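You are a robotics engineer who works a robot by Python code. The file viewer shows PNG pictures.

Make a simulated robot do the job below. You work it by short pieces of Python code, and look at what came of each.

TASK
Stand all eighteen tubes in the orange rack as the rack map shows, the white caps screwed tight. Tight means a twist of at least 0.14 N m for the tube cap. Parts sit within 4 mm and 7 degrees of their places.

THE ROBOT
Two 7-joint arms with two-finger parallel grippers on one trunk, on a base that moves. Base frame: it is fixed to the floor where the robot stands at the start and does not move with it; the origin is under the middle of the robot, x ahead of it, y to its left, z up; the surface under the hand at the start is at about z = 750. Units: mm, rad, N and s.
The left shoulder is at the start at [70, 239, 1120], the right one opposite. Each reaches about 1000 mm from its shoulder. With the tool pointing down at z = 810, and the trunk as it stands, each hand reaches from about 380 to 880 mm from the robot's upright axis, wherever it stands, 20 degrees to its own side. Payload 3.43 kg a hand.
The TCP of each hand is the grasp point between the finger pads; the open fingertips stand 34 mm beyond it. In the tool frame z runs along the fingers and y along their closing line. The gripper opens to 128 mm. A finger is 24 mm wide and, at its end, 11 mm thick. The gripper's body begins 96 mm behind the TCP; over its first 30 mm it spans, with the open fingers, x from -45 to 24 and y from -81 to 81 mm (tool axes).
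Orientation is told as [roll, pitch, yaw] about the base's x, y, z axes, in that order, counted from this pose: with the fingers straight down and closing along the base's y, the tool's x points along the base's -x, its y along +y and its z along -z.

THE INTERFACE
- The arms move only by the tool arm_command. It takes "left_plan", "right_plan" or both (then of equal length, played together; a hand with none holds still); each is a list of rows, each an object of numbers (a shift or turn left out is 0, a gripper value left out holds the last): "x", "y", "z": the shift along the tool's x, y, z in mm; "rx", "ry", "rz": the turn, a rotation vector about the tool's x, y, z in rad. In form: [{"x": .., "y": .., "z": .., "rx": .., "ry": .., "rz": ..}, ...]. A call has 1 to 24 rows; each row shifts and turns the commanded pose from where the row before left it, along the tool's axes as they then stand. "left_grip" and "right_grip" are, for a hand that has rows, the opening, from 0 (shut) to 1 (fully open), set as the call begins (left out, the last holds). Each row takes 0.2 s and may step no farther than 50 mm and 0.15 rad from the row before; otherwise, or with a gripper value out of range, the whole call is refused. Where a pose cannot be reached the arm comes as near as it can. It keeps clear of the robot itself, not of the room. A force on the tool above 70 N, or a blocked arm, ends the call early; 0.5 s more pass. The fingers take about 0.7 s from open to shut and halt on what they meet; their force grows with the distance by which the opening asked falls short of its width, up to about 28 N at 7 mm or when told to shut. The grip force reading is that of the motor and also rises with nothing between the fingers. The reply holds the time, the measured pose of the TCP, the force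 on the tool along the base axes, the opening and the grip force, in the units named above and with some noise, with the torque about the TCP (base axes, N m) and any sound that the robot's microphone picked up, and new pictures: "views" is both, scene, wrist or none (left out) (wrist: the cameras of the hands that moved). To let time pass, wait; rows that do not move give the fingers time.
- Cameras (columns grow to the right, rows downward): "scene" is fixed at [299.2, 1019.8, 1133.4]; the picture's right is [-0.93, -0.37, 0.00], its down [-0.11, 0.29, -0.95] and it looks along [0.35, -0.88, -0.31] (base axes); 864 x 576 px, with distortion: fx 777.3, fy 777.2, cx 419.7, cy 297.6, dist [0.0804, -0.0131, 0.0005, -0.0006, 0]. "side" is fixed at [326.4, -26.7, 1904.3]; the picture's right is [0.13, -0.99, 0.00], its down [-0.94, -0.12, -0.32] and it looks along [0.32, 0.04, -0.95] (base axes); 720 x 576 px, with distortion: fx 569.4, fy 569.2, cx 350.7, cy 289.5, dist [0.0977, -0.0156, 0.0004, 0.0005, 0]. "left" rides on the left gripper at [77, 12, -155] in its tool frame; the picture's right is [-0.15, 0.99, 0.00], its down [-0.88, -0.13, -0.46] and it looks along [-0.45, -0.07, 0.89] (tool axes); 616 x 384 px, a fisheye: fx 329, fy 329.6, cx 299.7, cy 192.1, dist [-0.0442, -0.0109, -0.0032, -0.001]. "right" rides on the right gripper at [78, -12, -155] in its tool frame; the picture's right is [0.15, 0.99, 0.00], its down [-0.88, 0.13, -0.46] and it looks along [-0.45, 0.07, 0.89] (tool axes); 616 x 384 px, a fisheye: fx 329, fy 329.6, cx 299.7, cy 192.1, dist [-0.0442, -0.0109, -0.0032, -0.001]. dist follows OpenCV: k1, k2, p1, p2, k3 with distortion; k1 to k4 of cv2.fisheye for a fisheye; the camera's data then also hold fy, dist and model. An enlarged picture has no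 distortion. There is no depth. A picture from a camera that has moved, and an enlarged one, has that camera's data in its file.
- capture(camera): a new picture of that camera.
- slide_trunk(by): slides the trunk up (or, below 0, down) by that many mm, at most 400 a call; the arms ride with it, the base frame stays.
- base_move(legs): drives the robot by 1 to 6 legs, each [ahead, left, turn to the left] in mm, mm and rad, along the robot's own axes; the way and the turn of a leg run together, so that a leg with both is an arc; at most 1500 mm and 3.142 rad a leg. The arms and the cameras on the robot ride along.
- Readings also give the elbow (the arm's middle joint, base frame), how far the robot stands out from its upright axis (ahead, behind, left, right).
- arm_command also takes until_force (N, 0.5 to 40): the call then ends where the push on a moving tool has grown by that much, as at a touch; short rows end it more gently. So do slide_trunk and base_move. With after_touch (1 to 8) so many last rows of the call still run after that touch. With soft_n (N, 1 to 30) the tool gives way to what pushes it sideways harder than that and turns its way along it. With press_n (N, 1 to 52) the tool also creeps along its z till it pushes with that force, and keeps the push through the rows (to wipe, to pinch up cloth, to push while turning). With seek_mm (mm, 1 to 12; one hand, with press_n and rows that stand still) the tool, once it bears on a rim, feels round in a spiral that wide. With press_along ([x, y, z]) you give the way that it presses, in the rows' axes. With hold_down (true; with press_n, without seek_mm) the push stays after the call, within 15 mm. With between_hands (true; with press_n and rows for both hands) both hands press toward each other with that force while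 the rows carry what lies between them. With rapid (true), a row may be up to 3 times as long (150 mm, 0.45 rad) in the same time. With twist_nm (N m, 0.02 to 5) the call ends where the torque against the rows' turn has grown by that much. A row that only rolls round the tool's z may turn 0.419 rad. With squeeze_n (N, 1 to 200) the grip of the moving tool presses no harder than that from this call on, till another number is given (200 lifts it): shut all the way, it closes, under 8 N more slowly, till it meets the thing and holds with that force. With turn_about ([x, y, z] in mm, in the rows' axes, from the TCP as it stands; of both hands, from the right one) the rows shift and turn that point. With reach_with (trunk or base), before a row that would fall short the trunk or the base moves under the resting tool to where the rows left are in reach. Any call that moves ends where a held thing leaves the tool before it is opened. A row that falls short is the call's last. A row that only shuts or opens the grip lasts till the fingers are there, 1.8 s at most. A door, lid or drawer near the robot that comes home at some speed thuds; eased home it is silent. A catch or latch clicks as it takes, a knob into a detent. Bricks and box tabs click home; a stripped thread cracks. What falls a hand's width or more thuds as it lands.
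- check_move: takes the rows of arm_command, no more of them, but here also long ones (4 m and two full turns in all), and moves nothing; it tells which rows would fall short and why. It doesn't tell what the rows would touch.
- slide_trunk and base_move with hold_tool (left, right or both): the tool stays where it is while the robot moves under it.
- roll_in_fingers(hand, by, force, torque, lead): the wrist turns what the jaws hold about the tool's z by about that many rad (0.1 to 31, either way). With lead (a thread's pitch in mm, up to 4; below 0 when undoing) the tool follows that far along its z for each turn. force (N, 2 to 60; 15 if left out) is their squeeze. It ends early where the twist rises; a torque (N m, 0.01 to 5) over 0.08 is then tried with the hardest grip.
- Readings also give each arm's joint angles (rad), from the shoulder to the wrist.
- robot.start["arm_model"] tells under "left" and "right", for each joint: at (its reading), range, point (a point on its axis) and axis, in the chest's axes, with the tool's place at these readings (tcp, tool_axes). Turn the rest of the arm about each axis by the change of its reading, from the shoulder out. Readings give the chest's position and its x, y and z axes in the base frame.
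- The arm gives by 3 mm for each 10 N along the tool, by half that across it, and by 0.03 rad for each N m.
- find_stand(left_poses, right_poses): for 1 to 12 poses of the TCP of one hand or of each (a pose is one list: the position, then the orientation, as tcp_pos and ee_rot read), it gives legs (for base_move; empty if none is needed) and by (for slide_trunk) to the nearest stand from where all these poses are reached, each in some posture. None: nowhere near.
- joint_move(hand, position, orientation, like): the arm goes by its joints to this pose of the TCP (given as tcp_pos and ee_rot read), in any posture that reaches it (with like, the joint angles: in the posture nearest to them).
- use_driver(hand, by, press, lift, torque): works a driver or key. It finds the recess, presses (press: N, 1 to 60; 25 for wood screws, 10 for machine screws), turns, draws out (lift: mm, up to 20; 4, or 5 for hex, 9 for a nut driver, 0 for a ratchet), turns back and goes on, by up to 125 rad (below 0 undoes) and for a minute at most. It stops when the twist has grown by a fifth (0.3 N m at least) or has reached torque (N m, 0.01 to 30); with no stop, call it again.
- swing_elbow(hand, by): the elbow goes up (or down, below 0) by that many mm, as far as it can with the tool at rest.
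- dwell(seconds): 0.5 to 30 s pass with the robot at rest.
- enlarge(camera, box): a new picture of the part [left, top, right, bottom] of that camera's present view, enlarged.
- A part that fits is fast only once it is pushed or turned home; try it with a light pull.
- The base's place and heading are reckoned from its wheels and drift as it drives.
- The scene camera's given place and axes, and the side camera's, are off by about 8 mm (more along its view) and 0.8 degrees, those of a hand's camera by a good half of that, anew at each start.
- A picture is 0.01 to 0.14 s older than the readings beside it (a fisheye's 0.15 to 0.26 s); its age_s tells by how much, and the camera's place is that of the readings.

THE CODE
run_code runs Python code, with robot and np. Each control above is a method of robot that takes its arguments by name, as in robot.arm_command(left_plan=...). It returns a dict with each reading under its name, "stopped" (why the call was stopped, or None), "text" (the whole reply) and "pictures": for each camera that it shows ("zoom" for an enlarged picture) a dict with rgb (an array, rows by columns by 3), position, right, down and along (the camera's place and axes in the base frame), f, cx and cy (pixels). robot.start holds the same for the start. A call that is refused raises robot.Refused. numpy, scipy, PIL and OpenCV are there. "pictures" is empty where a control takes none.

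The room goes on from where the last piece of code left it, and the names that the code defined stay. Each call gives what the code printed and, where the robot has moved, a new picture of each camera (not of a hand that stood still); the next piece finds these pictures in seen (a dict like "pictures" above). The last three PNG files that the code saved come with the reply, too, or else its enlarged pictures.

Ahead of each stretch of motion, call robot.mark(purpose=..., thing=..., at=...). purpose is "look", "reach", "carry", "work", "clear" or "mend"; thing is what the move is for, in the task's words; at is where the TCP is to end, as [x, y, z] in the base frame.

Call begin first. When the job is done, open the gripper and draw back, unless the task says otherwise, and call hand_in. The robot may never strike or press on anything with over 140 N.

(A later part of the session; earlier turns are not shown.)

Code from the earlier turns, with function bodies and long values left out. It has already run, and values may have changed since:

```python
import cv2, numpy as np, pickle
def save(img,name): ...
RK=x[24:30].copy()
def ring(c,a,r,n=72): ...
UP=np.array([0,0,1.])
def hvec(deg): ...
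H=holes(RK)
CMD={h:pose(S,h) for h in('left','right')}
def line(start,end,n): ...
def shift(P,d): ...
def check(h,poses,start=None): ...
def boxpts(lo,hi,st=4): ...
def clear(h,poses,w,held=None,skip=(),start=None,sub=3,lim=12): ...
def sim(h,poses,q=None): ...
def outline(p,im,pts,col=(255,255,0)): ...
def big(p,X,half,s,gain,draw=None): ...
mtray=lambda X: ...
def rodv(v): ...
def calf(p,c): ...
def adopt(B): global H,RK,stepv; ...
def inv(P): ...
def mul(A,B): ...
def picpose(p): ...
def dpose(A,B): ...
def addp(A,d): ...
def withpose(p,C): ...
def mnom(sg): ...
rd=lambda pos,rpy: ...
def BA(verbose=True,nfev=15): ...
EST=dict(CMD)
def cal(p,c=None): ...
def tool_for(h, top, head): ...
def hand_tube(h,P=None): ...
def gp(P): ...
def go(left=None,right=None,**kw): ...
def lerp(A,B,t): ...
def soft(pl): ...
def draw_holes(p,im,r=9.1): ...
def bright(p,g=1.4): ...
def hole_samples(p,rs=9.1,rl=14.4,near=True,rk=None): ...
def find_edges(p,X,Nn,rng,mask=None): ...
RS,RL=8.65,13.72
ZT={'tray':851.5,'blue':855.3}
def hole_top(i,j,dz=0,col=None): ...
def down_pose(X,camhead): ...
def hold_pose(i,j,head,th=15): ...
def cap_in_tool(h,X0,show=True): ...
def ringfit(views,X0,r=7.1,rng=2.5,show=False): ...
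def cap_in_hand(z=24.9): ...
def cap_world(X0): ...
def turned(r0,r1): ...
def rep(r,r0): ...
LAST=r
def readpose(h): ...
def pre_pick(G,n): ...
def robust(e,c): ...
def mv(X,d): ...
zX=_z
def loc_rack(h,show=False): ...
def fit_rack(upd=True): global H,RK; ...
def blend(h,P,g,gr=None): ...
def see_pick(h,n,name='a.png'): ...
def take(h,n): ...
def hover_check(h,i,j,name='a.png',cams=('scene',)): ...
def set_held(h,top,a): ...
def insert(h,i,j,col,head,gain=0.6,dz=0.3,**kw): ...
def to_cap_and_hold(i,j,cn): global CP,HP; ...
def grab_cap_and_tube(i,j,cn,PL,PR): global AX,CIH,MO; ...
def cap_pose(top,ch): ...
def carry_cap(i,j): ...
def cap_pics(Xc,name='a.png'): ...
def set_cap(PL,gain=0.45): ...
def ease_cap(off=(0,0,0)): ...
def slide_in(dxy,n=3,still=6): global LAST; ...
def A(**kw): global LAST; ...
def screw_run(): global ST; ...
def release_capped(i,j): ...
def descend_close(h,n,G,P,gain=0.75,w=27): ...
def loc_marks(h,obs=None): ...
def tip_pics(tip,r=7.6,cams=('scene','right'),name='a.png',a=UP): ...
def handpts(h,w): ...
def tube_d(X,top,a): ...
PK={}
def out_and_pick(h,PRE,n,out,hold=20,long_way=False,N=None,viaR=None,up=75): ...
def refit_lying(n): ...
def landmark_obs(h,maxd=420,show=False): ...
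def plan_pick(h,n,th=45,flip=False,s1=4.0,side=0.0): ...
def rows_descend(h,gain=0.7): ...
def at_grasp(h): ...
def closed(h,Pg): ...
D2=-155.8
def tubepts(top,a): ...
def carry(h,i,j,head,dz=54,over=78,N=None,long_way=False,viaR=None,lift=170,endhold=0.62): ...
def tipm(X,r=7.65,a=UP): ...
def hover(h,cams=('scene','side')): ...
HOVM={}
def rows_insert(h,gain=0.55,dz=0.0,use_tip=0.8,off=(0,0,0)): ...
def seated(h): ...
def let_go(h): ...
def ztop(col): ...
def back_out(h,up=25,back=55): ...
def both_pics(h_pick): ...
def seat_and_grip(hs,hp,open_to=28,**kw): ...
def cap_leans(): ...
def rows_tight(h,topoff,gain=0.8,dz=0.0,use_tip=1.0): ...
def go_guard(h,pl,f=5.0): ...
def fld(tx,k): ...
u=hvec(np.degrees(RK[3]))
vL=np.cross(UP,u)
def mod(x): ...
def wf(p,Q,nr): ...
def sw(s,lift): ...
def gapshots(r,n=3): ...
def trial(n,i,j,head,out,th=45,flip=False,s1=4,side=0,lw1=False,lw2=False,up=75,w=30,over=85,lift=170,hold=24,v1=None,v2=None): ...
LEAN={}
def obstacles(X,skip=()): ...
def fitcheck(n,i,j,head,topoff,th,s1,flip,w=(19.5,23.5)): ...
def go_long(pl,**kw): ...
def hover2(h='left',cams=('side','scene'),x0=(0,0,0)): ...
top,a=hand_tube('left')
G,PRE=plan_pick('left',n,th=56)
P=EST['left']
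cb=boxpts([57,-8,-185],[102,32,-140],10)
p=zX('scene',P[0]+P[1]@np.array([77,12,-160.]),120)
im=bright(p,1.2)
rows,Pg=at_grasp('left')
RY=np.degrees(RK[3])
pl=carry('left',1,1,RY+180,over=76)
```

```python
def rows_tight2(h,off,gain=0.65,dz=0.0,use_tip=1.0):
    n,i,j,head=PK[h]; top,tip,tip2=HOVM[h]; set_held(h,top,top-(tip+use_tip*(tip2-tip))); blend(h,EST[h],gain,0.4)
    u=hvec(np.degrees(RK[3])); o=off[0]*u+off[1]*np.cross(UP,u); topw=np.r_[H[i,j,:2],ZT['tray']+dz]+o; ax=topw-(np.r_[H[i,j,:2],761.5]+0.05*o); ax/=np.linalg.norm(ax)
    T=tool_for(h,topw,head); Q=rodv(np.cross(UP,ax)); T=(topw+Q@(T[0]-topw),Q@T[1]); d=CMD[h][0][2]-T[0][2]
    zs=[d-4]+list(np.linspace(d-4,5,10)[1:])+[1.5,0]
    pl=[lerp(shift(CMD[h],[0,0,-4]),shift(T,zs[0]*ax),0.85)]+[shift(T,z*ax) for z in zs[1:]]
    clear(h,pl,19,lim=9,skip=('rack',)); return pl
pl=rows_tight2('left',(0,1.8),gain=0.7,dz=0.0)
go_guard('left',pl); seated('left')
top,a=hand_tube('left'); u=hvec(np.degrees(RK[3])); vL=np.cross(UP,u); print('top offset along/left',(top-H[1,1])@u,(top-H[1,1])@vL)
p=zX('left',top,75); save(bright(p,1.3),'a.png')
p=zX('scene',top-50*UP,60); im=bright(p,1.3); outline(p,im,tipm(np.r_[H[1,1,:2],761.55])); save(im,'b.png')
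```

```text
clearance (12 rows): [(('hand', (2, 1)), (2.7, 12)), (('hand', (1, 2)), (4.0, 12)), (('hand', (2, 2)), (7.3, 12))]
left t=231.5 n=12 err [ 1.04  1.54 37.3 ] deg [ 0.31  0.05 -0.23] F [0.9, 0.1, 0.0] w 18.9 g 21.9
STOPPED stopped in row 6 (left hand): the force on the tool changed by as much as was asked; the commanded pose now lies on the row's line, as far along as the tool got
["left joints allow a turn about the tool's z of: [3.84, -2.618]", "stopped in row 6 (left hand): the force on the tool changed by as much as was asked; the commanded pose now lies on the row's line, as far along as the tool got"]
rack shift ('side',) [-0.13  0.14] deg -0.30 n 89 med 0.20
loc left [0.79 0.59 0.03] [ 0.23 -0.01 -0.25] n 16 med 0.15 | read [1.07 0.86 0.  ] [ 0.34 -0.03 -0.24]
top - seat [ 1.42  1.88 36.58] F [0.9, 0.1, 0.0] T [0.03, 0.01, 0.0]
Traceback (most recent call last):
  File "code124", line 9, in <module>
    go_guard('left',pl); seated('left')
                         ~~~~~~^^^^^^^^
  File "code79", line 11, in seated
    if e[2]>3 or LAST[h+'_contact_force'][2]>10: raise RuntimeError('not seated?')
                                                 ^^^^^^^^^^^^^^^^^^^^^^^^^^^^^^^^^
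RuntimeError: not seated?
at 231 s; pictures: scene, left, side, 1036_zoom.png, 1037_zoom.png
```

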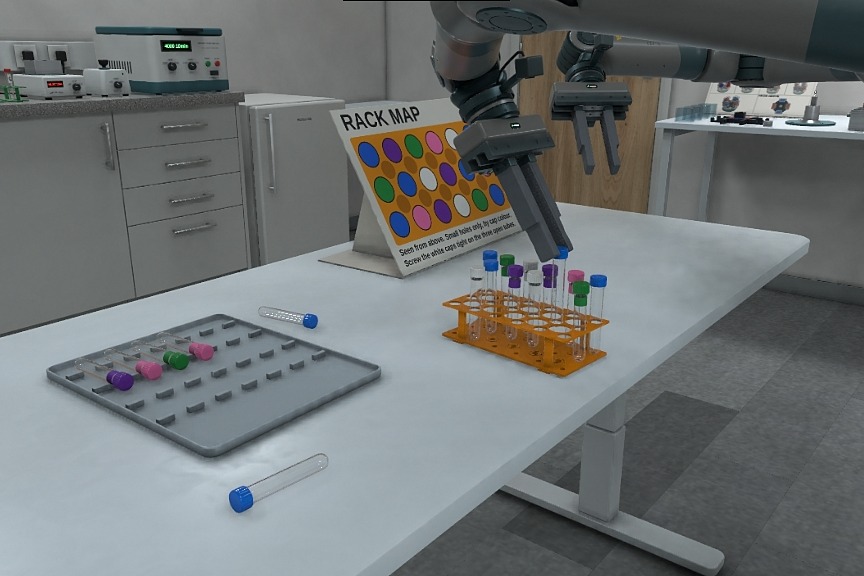

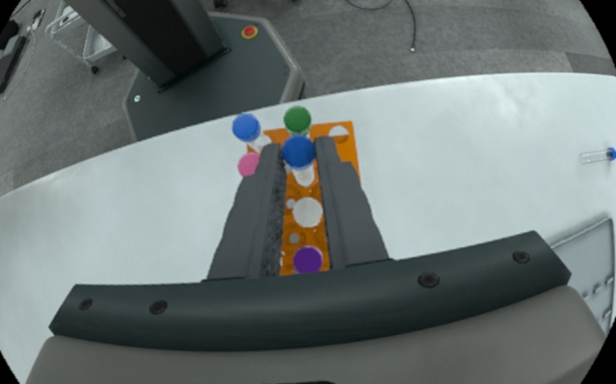

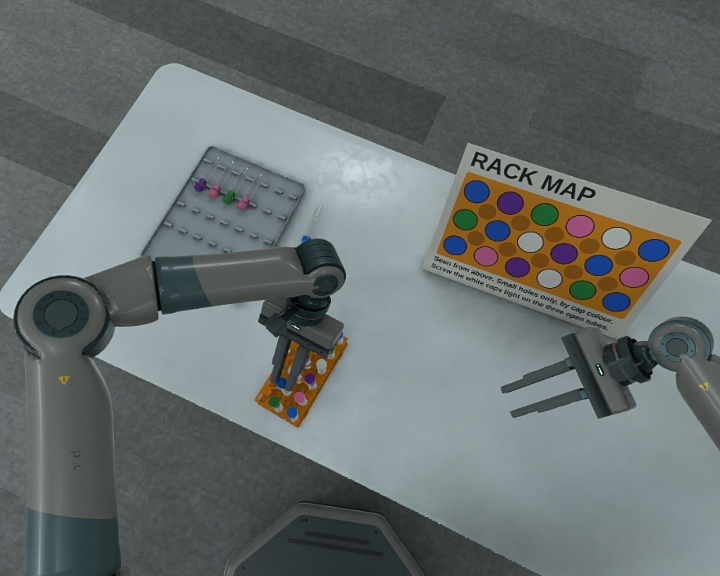

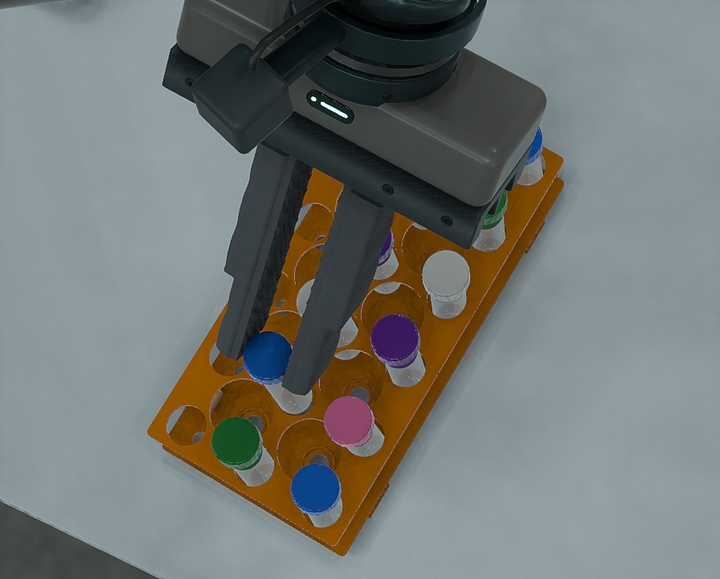

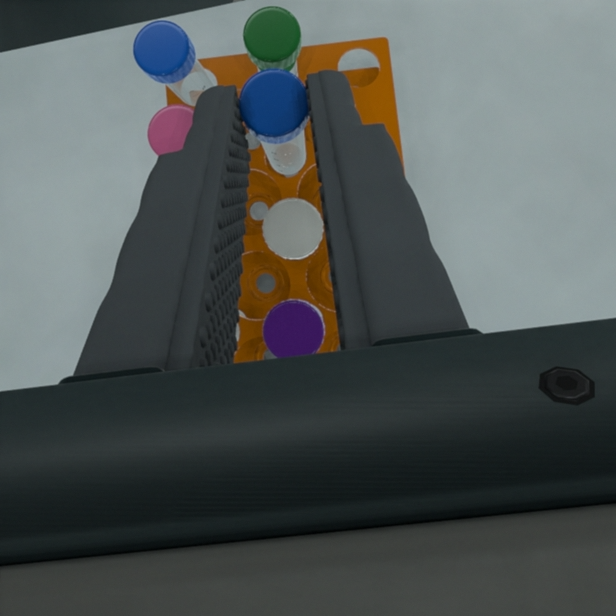

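```python
hover('left')
top,tip,tip2=HOVM['left']
ims=[]
for c in ('left','scene','side'):
    q=zX(c,tip2,40); s=q['f']/((tip2-q['position'])@q['along']); half=int(18*s); q=big(q,tip2,half,200/half,1.3); im=q['rgb']; outline(q,im,ring(H[1,1],UP,RS),(0,255,0)); ims.append(cv2.resize(im,(400,400)))
save(np.hstack(ims),'a.png'); print(RS,LAST['left_contact_force'])
```

```text
rack shift ('side',) [-0.07 -0.05] deg 0.11 n 95 med 0.19
loc left [ 0.02 -0.11 -0.01] [ 0.06 -0.   -0.03] n 18 med 0.14 | read [ 0.28  0.27 -0.03] [ 0.11 -0.01  0.02]
top - hole [1.44 1.79] tip - hole: model [0.81 0.69] seen [0.84 0.63] in-hand shift [ 0.05 -0.05]
8.65 [0.9, 0.1, 0.0]
at 231 s; pictures: hov.png, a.png
```

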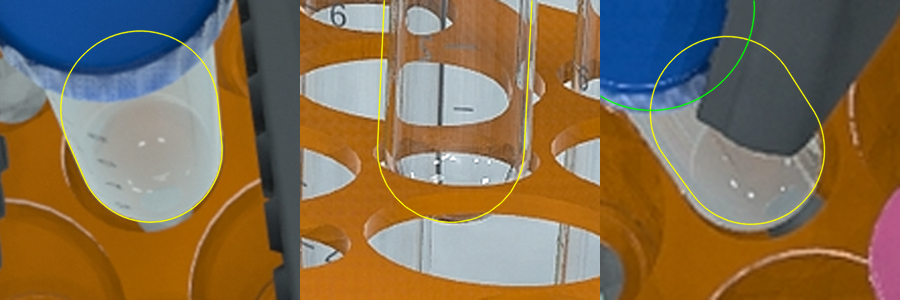

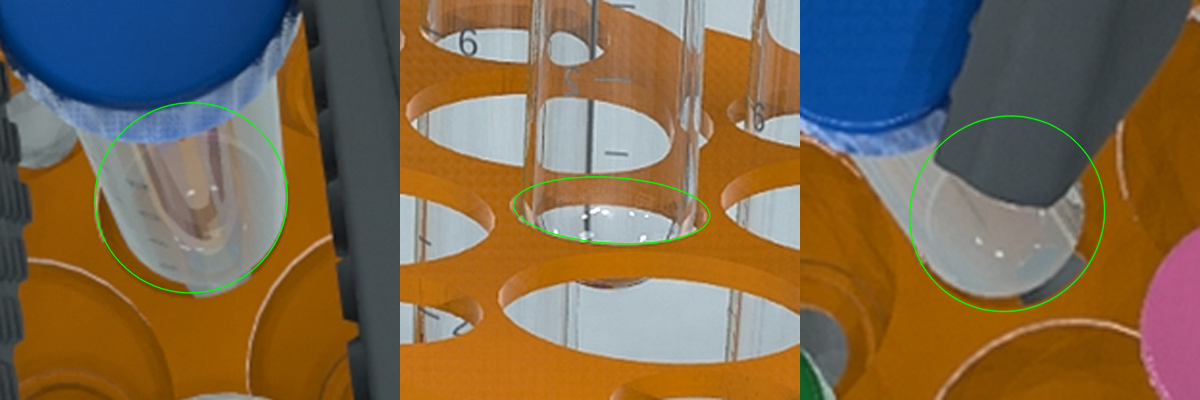

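```python
pl=rows_tight2('left',(-0.2,1.6),gain=0.8,dz=0.0)
pl=[pl[k] for k in (0,2,4,6,7,8,9,10,11)]
go_guard('left',pl,6.0); seated('left')
top,a=hand_tube('left'); u=hvec(np.degrees(RK[3])); vL=np.cross(UP,u); print('top offset along/left',(top-H[1,1])@u,(top-H[1,1])@vL)
p=zX('left',top,75); save(bright(p,1.3),'a.png')
p=zX('scene',top-50*UP,60); im=bright(p,1.3); outline(p,im,tipm(np.r_[H[1,1,:2],761.55])); save(im,'b.png')
```

```text
clearance (12 rows): [(('hand', (2, 1)), (2.9, 12)), (('hand', (1, 2)), (3.8, 12)), (('hand', (2, 2)), (7.3, 12))]
left t=233.7 n=9 err [-1.16  1.62  2.27] deg [-0.25  0.04  0.09] F [0.3, 0.6, -0.3] w 18.9 g 21.9
["left joints allow a turn about the tool's z of: [3.84, -2.443]"]
rack shift ('side',) [-0.11  0.42] deg 0.22 n 74 med 0.15
loc left [-1.39  0.66  0.54] [-0.14  0.01  0.11] n 21 med 0.08 | read [-1.6   0.78  0.55] [-0.21  0.01  0.16]
top - seat [-0.91  1.75  0.52] F [0.3, 0.6, -0.3] T [-0.02, -0.02, -0.01]
top offset along/left -1.4967423402792064 1.2759987307170741
at 234 s; pictures: scene, left, side, a.png, b.png
```

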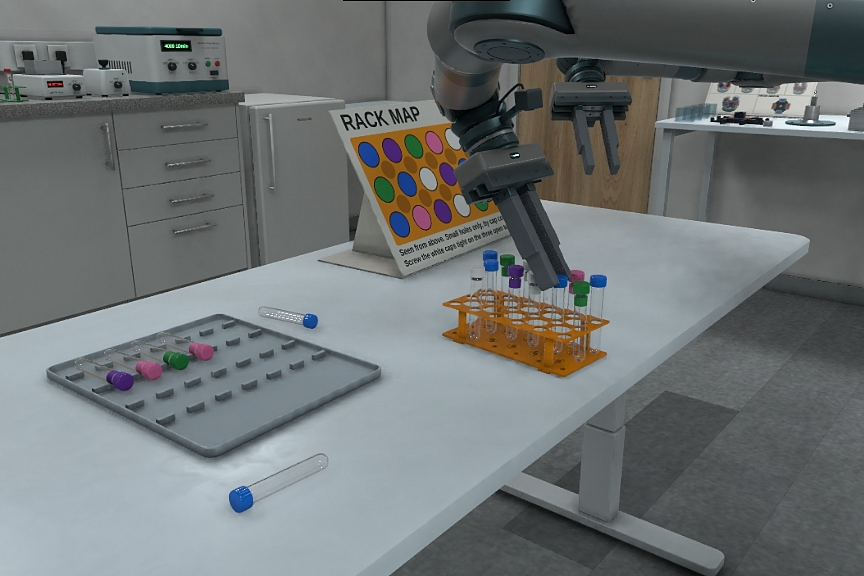

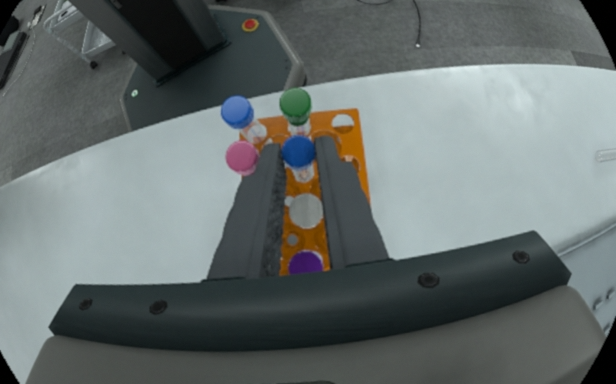

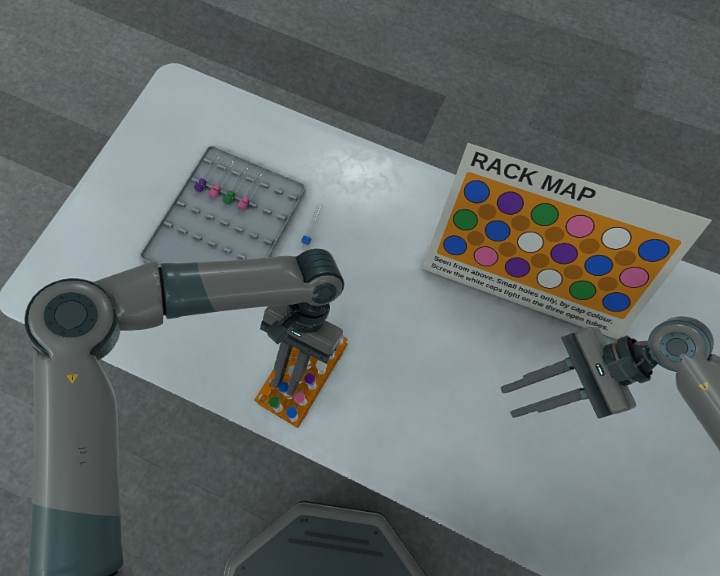

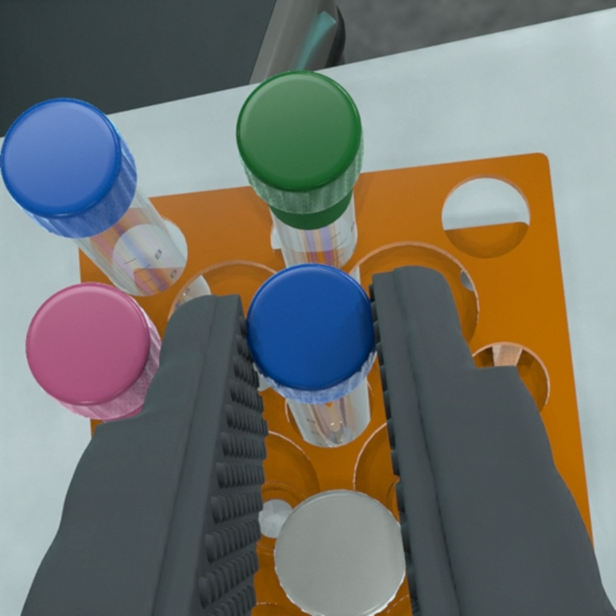

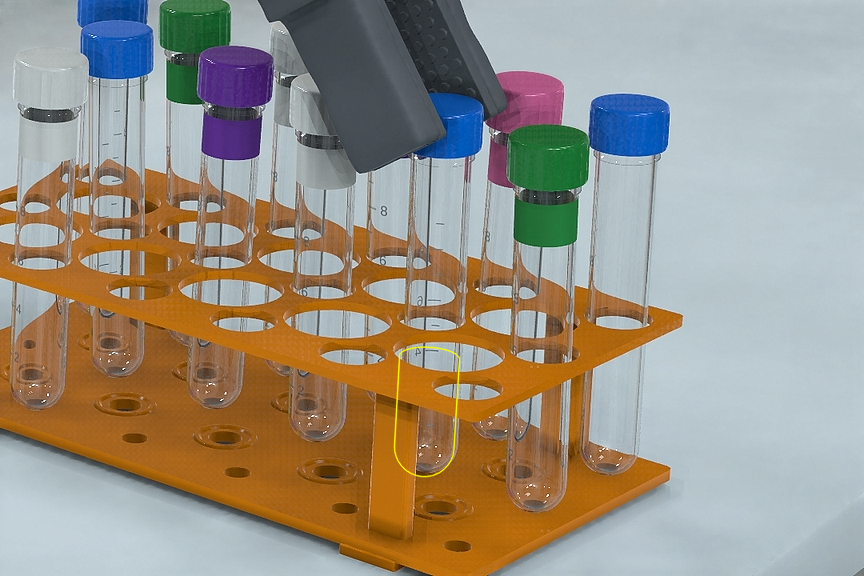

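```python
robot.mark(purpose='clear',thing='blue tube',at=CMD['left'][0].round(0).tolist())
r=go(left=[shift(CMD['left'],0.4*vL)],lg=22.4,views='wrist'); let_go('left'); gapshots(r,0)
p=zX('scene',hole_top(1,1)-50*UP,60); save(bright(p,1.3),'b.png')
R90=np.degrees(RK[3])-90
out=back_out('left',55,10)
trial('t03',3,0,R90,out,th=45,side=-1.2,w=22.8,hold=28)
```

```text
left t=234.3 n=1 err [-0.2   1.45  0.91] deg [-0.15  0.2   0.17] F [0.3, 0.0, 0.2] w 23.1 g 0.1
["left joints allow a turn about the tool's z of: [3.84, -2.443]"]
[0.223]
clearance (15 rows): [(('hand', (1, 1)), (-0.3, 1)), (('hand', (1, 2)), (1.9, 1)), (('hand', (2, 1)), (6.4, 1)), (('hand', (2, 2)), (8.2, 1)), (('hand', 't03'), (11.3, 15))]
sim end q [ 1.45  0.69 -1.82  1.24  1.22 -0.51  0.51] margin (0.31, 1) err 0.0
before centring [ 9.45  1.2  25.8 ] [ 0.71 -0.   -0.71]
clearance (19 rows): [(('hand', 't02'), (6.2, 1)), (('tube', 'rack'), (10.2, 19)), (('tube', (4, 0)), (12.8, 16))]
sim end q [ 1.57  0.83 -1.65  1.67  2.31 -1.19  1.85] margin (0.5, 14) err 0.0
clearance (1 rows): [(('hand', (4, 0)), (0.8, 1))]
at 234 s; pictures: scene, left, side, gap.png, b.png
```

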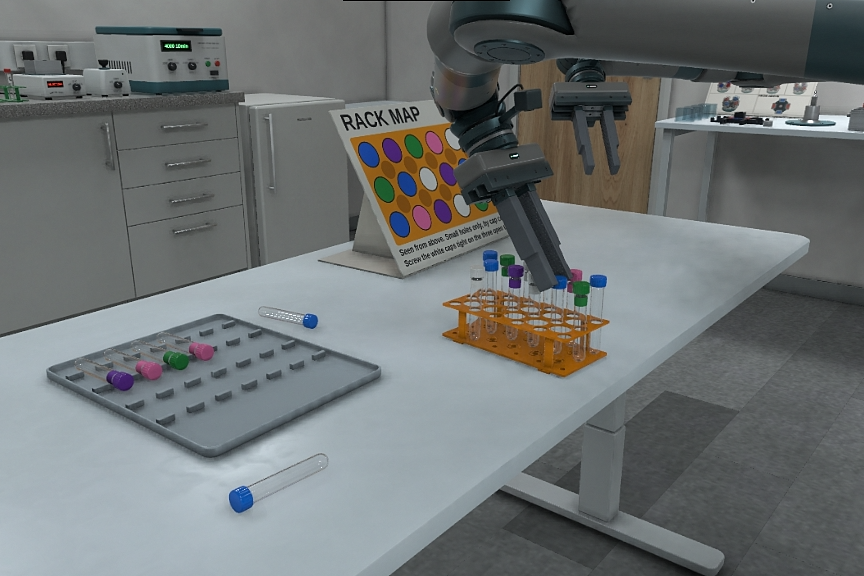

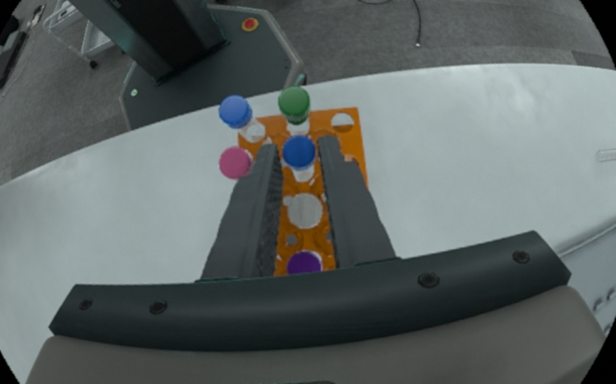

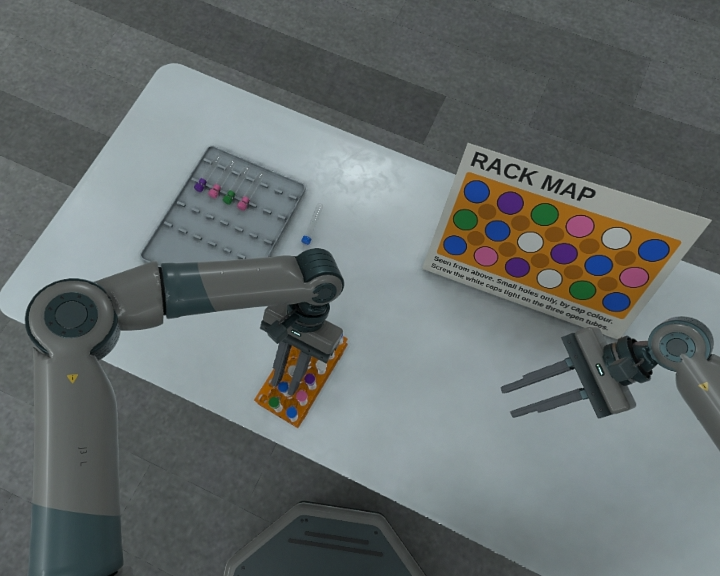

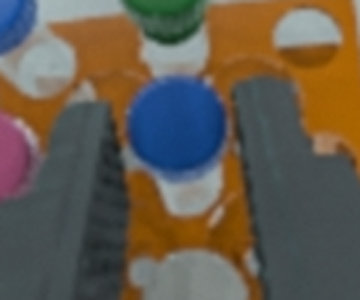

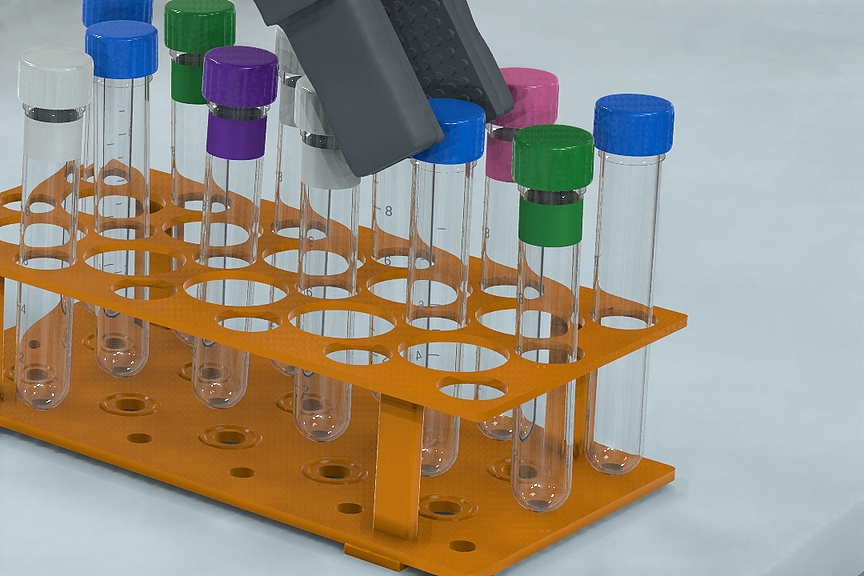

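```python
n='t03'; LEAN[1,1]=(-1.5*u+1.3*vL)[:2]; LEAN[1,2]=(-1*u-2*vL)[:2]
trial(n,5,1,D2,out,th=45,side=-1.2,w=23,hold=28)
G,PRE=plan_pick('left',n,th=45,side=-1.0)
pl=out_and_pick('left',PRE,n,out,hold=28,up=70)
clear('left',pl,23); sim('left',pl); print(check('left',pl+[G]))
robot.mark(purpose='reach',thing='pink tube',at=G[0].round(0).tolist())
go(left=pl)
EST['left']=loc_marks('left'); see_pick('left',n)
fit_rack(); cl=cap_leans(); LEAN.update(cl)
```

```text
clearance (15 rows): [(('hand', (1, 1)), (1.1, 1)), (('hand', (1, 2)), (4.9, 1)), (('hand', (2, 1)), (6.5, 1)), (('hand', (2, 2)), (8.1, 1)), (('hand', 't03'), (11.3, 15))]
sim end q [ 1.45  0.69 -1.82  1.24  1.22 -0.51  0.51] margin (0.31, 1) err 0.0
before centring [ 9.45  1.2  25.8 ] [ 0.71 -0.   -0.71]
clearance (17 rows): [(('hand', 't02'), (6.2, 1)), (('tube', 'rack'), (10.2, 17)), (('tube', (4, 1)), (14.7, 17))]
sim end q [ 1.62  0.25 -1.81  0.89  2.43 -1.82  1.08] margin (0.08, 11) err 0.0
clearance (1 rows): [(('hand', (4, 1)), (4.4, 1)), (('hand', (5, 2)), (8.4, 1))]
clearance (15 rows): [(('hand', (1, 1)), (1.1, 1)), (('hand', (1, 2)), (4.9, 1)), (('hand', (2, 1)), (6.5, 1)), (('hand', (2, 2)), (8.1, 1)), (('hand', 't03'), (11.4, 15))]
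sim end q [ 1.49  0.73 -1.82  1.31  1.2  -0.55  0.55] margin (0.31, 1) err 0.0
every row is in reach
left t=237.7 n=15 err [-0.28  4.79  1.97] deg [-0.09 -0.01  0.12] F [-0.3, 0.4, 0.5] w 23.1 g 0.0
["left joints allow a turn about the tool's z of: [4.014, -4.887]"]
marks left 5 [-0.89  4.69  0.83] [-0.14 -0.06  0.25] max res 1.6 | read [-0.37  4.14  0.57] [-0.13 -0.07  0.26]
tube top in tool [15.28 -3.24 52.26]
rack shift ('side',) [-0.27 -0.1 ] deg -0.01 n 259 med 0.21
cap offsets (along rack, to left): {(4, 0): [-2.3, 0.5], (2, 1): [-0.5, 2.6], (4, 2): [2.8, 0.8], (0, 2): [2.3, -1.4], (1, 2): [2.3, -1.4], (5, 2): [-2.4, 0.9], (2, 2): [1.9, 2.2], (3, 2): [1.1, -2.3], (0, 1): [1.9, 1.8], (3, 1): [-2.3, -0.8], (4, 1): [2.5, 1.2], (1, 1): [-0.8, 2.2]}
at 238 s; pictures: scene, left, side, a.png, leans.png
```

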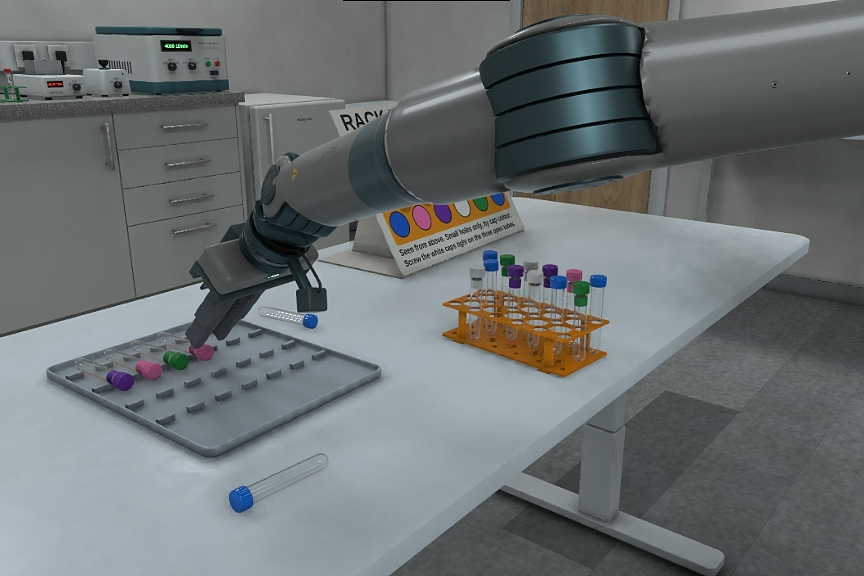

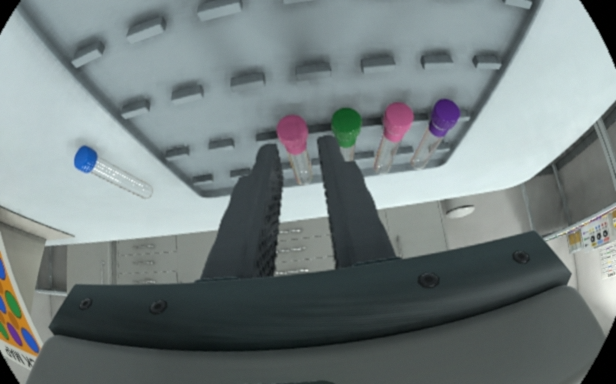

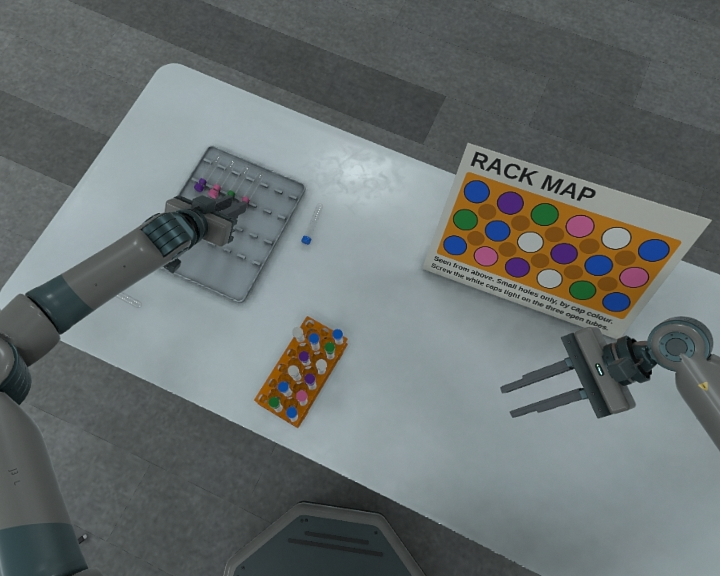

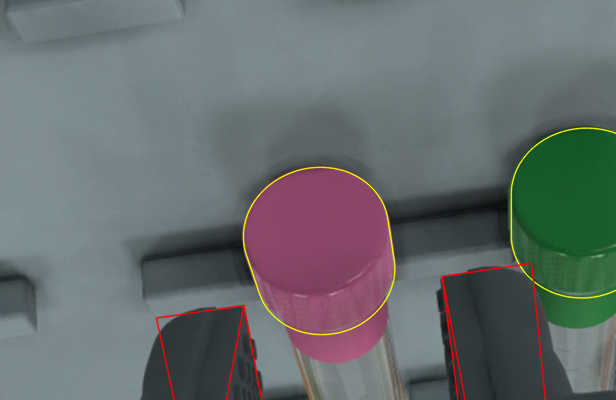

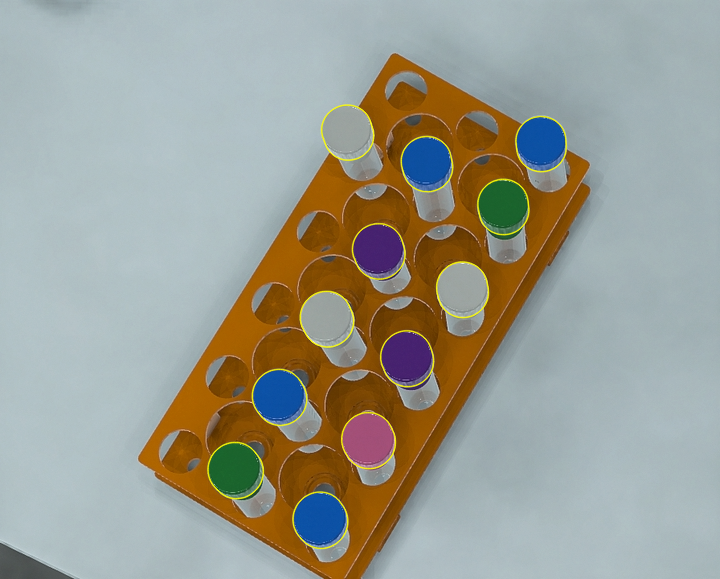

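```python
for th in (45,50):
    for head in (D2,D2+5): fitcheck('t03',5,1,head,0,th,4,False,w=(19.5,31))
G,PRE=plan_pick('left',n,th=49,side=-1.0)
def rows_descend2(h,gain=0.7,w=26.5):
    blend(h,EST[h],gain,0.6); n,G=PK[h]; P1=lerp(CMD[h],G,0.22); y=G[1][:,1]; P1=shift(P1,y*(y@(gp(G)-gp(P1))))
    pl=[P1]+soft(line(P1,G,3)); clear(h,pl,w,lim=4); return pl
go(left=rows_descend2('left',0.8),lg=26.5)
rows,Pg=at_grasp('left')
r=go(left=rows,lg=13.0)
save(closed('left',Pg),'a.png')
pl=carry('left',5,1,D2+2,over=76)
```

```text
-155.8 0 45 4 [{(4, 1): 3.8}, {(4, 1): 3.6}] pick {'table': 6.1, 'tray': 2.0, 't02': -0.5}
-150.8 0 45 4 [{(4, 1): 2.2}, {(4, 1): 1.4}] pick {'table': 6.1, 'tray': 2.0, 't02': -0.5}
-155.8 0 50 4 [{(4, 1): 3.8}, {(4, 1): 3.6}] pick {'table': 6.1, 'tray': 2.0, 't02': -0.5}
-150.8 0 50 4 [{(4, 1): 2.2}, {(4, 1): 1.4}] pick {'table': 6.1, 'tray': 2.0, 't02': -0.5}
clearance (5 rows): [(('hand', 'tray'), (2.0, 5)), (('hand', 't03'), (2.2, 4)), (('hand', 't02'), (2.2, 4))]
left t=239.1 n=5 err [1.7  0.02 0.34] deg [ 0.02  0.07 -0.2 ] F [-0.2, -0.1, -0.1] w 26.6 g 0.0
["left joints allow a turn about the tool's z of: [4.887, -5.061]"]
marks left 4 [ 1.04 -0.12  1.37] [ 0.04  0.05 -0.09] max res 1.1 | read [ 1.1  -0.81 -0.89] [ 0.01  0.06 -0.07]
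at grasp: err world [ 1.04 -0.12  1.37] tool [-1.7   0.19 -0.16]
left t=240.0 n=1 err [ 1.2  -0.28  0.24] deg [ 0.08  0.11 -0.27] F [-0.2, -1.1, 0.1] w 18.8 g 22.4
["left joints allow a turn about the tool's z of: [4.887, -5.061]"]
marks left 3 [ 0.55 -0.59 -0.72] [ 0.04  0.1  -0.09] max res 0.2 | read [ 0.3  -1.04 -1.41] [ 0.04  0.11 -0.09]
before centring [ 9.3   1.28 25.26] [ 0.66 -0.   -0.75]
cap in the wrist picture: across [-1.51 -0.15] -> [ 7.87  0.   24.77]
clearance (17 rows): [(('hand', 't02'), (6.0, 1)), (('tube', 'rack'), (10.2, 17)), (('tube', (4, 1)), (14.1, 16))]
sim end q [ 1.64  0.3  -1.79  1.    2.39 -1.74  1.15] margin (0.19, 11) err 0.0
every row is in reach
at 240 s; pictures: scene, left, side, a.png
```

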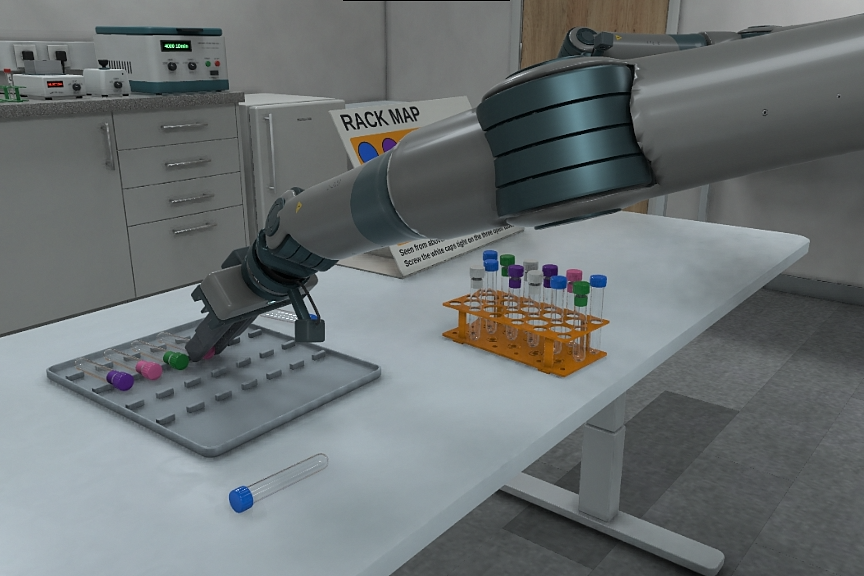

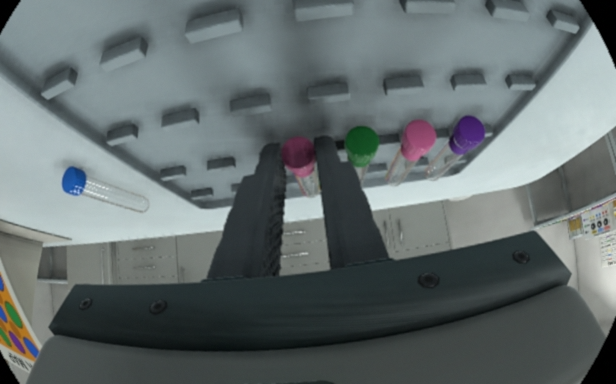

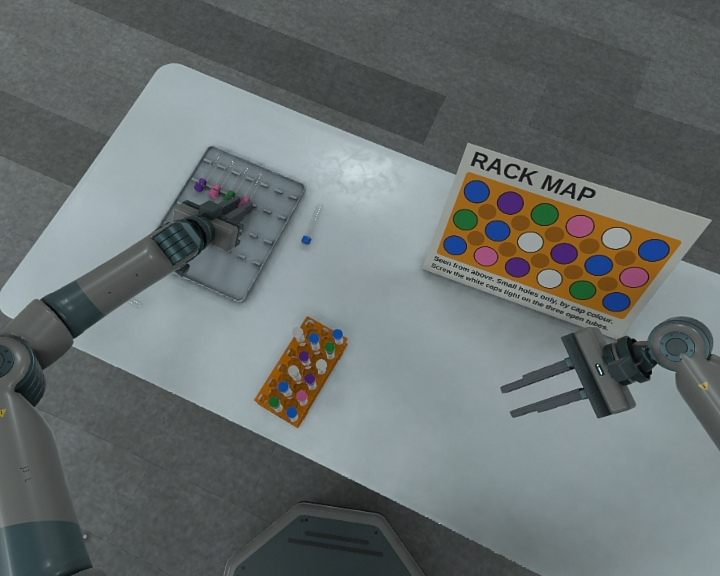

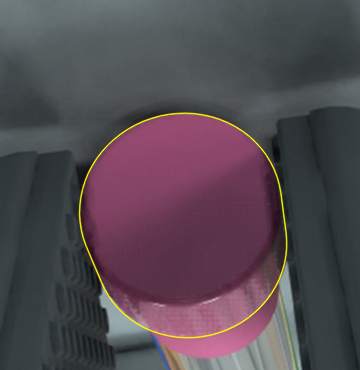

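```python
pl=carry('left',5,1,D2-1,over=76)
robot.mark(purpose='carry',thing='pink tube',at=(pl[-1][0]-54*UP).round(0).tolist())
go(left=pl); hover('left')
```

```text
clearance (17 rows): [(('hand', 't02'), (6.0, 1)), (('tube', 'rack'), (10.2, 17)), (('tube', (4, 1)), (14.2, 17))]
sim end q [ 1.64  0.27 -1.82  0.97  2.39 -1.77  1.1 ] margin (0.16, 11) err 0.0
every row is in reach
left t=243.9 n=17 err [ 1.17 -1.61 -0.28] deg [ 0.29 -0.34  0.01] F [0.0, -0.3, 0.0] w 18.8 g 22.3
["left joints allow a turn about the tool's z of: [4.189, -2.094]"]
rack shift ('side',) [-0.11 -0.06] deg 0.05 n 232 med 0.19
loc left [-0.04 -1.35 -1.19] [ 0.24 -0.17 -0.06] n 85 med 0.10 | read [ 0.54 -2.37 -1.87] [ 0.29 -0.31  0.01]
top - hole [ 0.01 -1.29] tip - hole: model [ 0.28 -0.89] seen [-1.75 -0.29] in-hand shift [-1.63  1.35]
at 244 s; pictures: scene, left, side, hov.png
```

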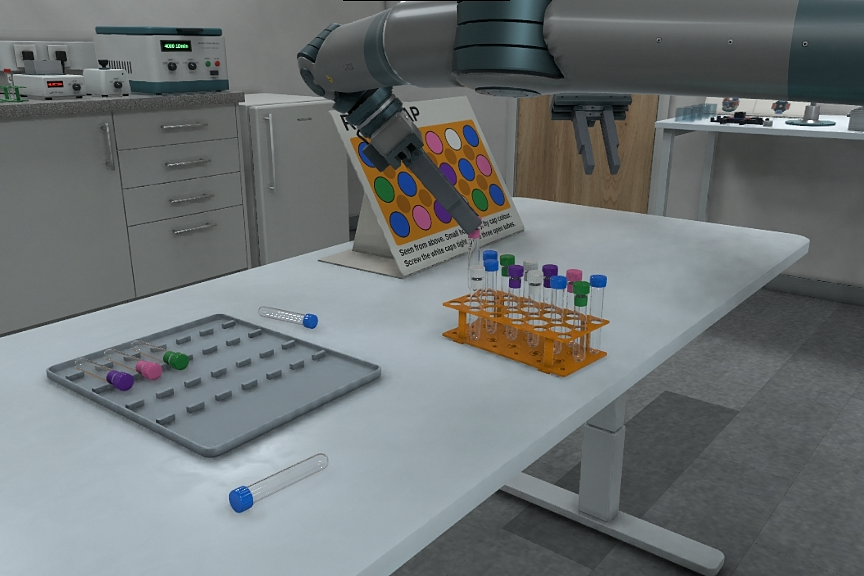

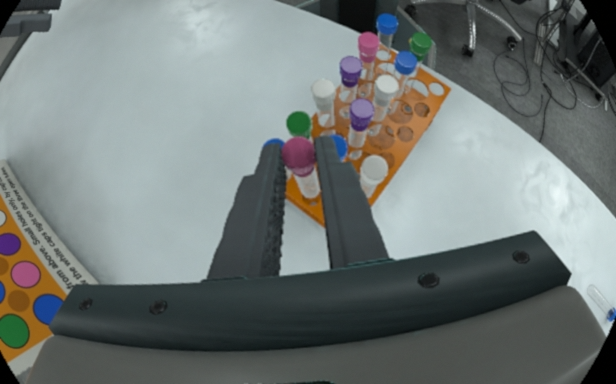

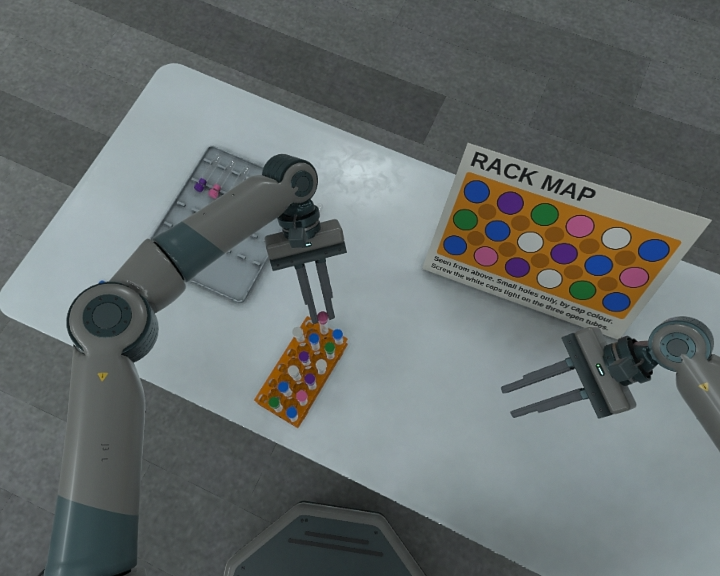

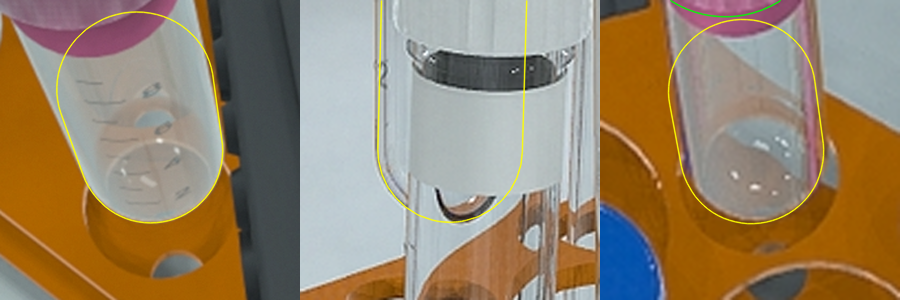

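```python
go(left=rows_insert('left',gain=0.65,use_tip=1.0,dz=0.2)); seated('left')
robot.mark(purpose='clear',thing='pink tube',at=CMD['left'][0].round(0).tolist())
r=go(left=[CMD['left']],lg=28); let_go('left')
out=back_out('left',40,35)
for th,s1,fl in ((25,2,False),(30,2,False),(25,2,True),(30,3,True)):
    print('---',th,s1,fl); trial('b1',0,0,D2,out,th=th,s1=s1,flip=fl,w=28,over=76)
```

```text
clearance (7 rows): [(('hand', (4, 1)), (2.8, 6)), (('hand', (5, 2)), (5.9, 7))]
left t=245.4 n=7 err [-1.06 -1.77  1.03] deg [ 0.09  0.35 -0.04] F [-0.1, -0.7, 1.8] w 18.8 g 22.2
["left joints allow a turn about the tool's z of: [4.189, -2.094]"]
rack shift ('side',) [ 0.1  -0.45] deg -0.12 n 209 med 0.22
loc left [-1.02 -1.13  0.44] [ 0.15  0.28 -0.05] n 74 med 0.13 | read [ 0.08 -2.2  -0.81] [ 0.14  0.27 -0.  ]
top - seat [-1.18 -0.47  0.71] F [-0.1, -0.7, 1.8] T [-0.01, 0.03, -0.02]
left t=246.0 n=1 err [ 0.05 -0.93 -1.5 ] deg [0.17 0.2  0.02] F [-0.1, -0.3, 0.7] w 27.8 g 0.1
["left joints allow a turn about the tool's z of: [4.189, -2.094]"]
--- 25 2 False
clearance (21 rows): [(('hand', (5, 1)), (3.6, 1)), (('hand', (4, 1)), (4.8, 1)), (('hand', (5, 2)), (8.0, 1))]
sim end q [ 1.44  0.84 -1.72  0.63  2.06 -1.58 -2.19] margin (0.16, 2) err 0.0
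before centring [10.6  -0.   26.27] [ 0.91 -0.   -0.42]
clearance (23 rows): [(('tube', 'rack'), (10.2, 23)), (('tube', (0, 1)), (14.9, 22))]
sim end q [ 1.6   0.63 -1.92  1.43  2.67 -1.74  1.11] margin (0.04, 12) err 0.0
clearance (1 rows): [(('hand', (0, 1)), (5.0, 1))]
--- 30 2 False
clearance (21 rows): [(('hand', (5, 1)), (3.6, 1)), (('hand', (4, 1)), (4.9, 1)), (('hand', (5, 2)), (8.1, 1))]
sim end q [ 1.38  0.61 -1.66  0.07  2.06 -1.79 -2.47] margin (0.0, 19) err 114.2
before centring [ 9.93  0.   26.42] [ 0.87  0.   -0.5 ]
clearance (23 rows): [(('tube', 'rack'), (10.2, 23)), (('tube', (0, 1)), (14.9, 22))]
sim end q [ 1.35  0.06  0.08  0.13  2.56 -2.01 -3.  ] margin (0.0, 0) err 2358.9
clearance (1 rows): [(('hand', (0, 1)), (5.0, 1))]
--- 25 2 True
clearance (17 rows): [(('hand', (5, 1)), (3.7, 1)), (('hand', (4, 1)), (4.5, 1)), (('hand', (5, 2)), (7.8, 1))]
sim end q [ 1.48  0.84 -1.87  0.63  2.17 -1.55  0.93] margin (0.2, 2) err 0.0
before centring [-10.6    0.    26.27] [-0.91  0.   -0.42]
clearance (23 rows): [(('tube', 'rack'), (10.2, 23)), (('tube', (0, 1)), (14.9, 22))]
sim end q [ 1.91  0.25 -2.57  1.31  2.86 -1.74  3.  ] margin (0.0, 13) err 298.0
clearance (1 rows): [(('hand', (0, 1)), (5.0, 1))]
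--- 30 3 True
clearance (17 rows): [(('hand', (5, 1)), (3.7, 1)), (('hand', (4, 1)), (4.5, 1)), (('hand', (5, 2)), (7.8, 1))]
sim end q [ 1.42  0.71 -1.85  0.31  2.25 -1.71  0.77] margin (0.14, 11) err 32.1
before centring [-10.8   -0.    25.92] [-0.87 -0.   -0.5 ]
clearance (23 rows): [(('tube', 'rack'), (10.2, 23)), (('tube', (0, 1)), (14.9, 22))]
sim end q [ 1.98  0.25 -2.57  1.38  2.86 -1.65  3.  ] margin (0.0, 13) err 312.6
clearance (1 rows): [(('hand', (0, 1)), (5.0, 1))]
at 246 s; pictures: scene, left, side, 1097_zoom.png, 1098_zoom.png
```

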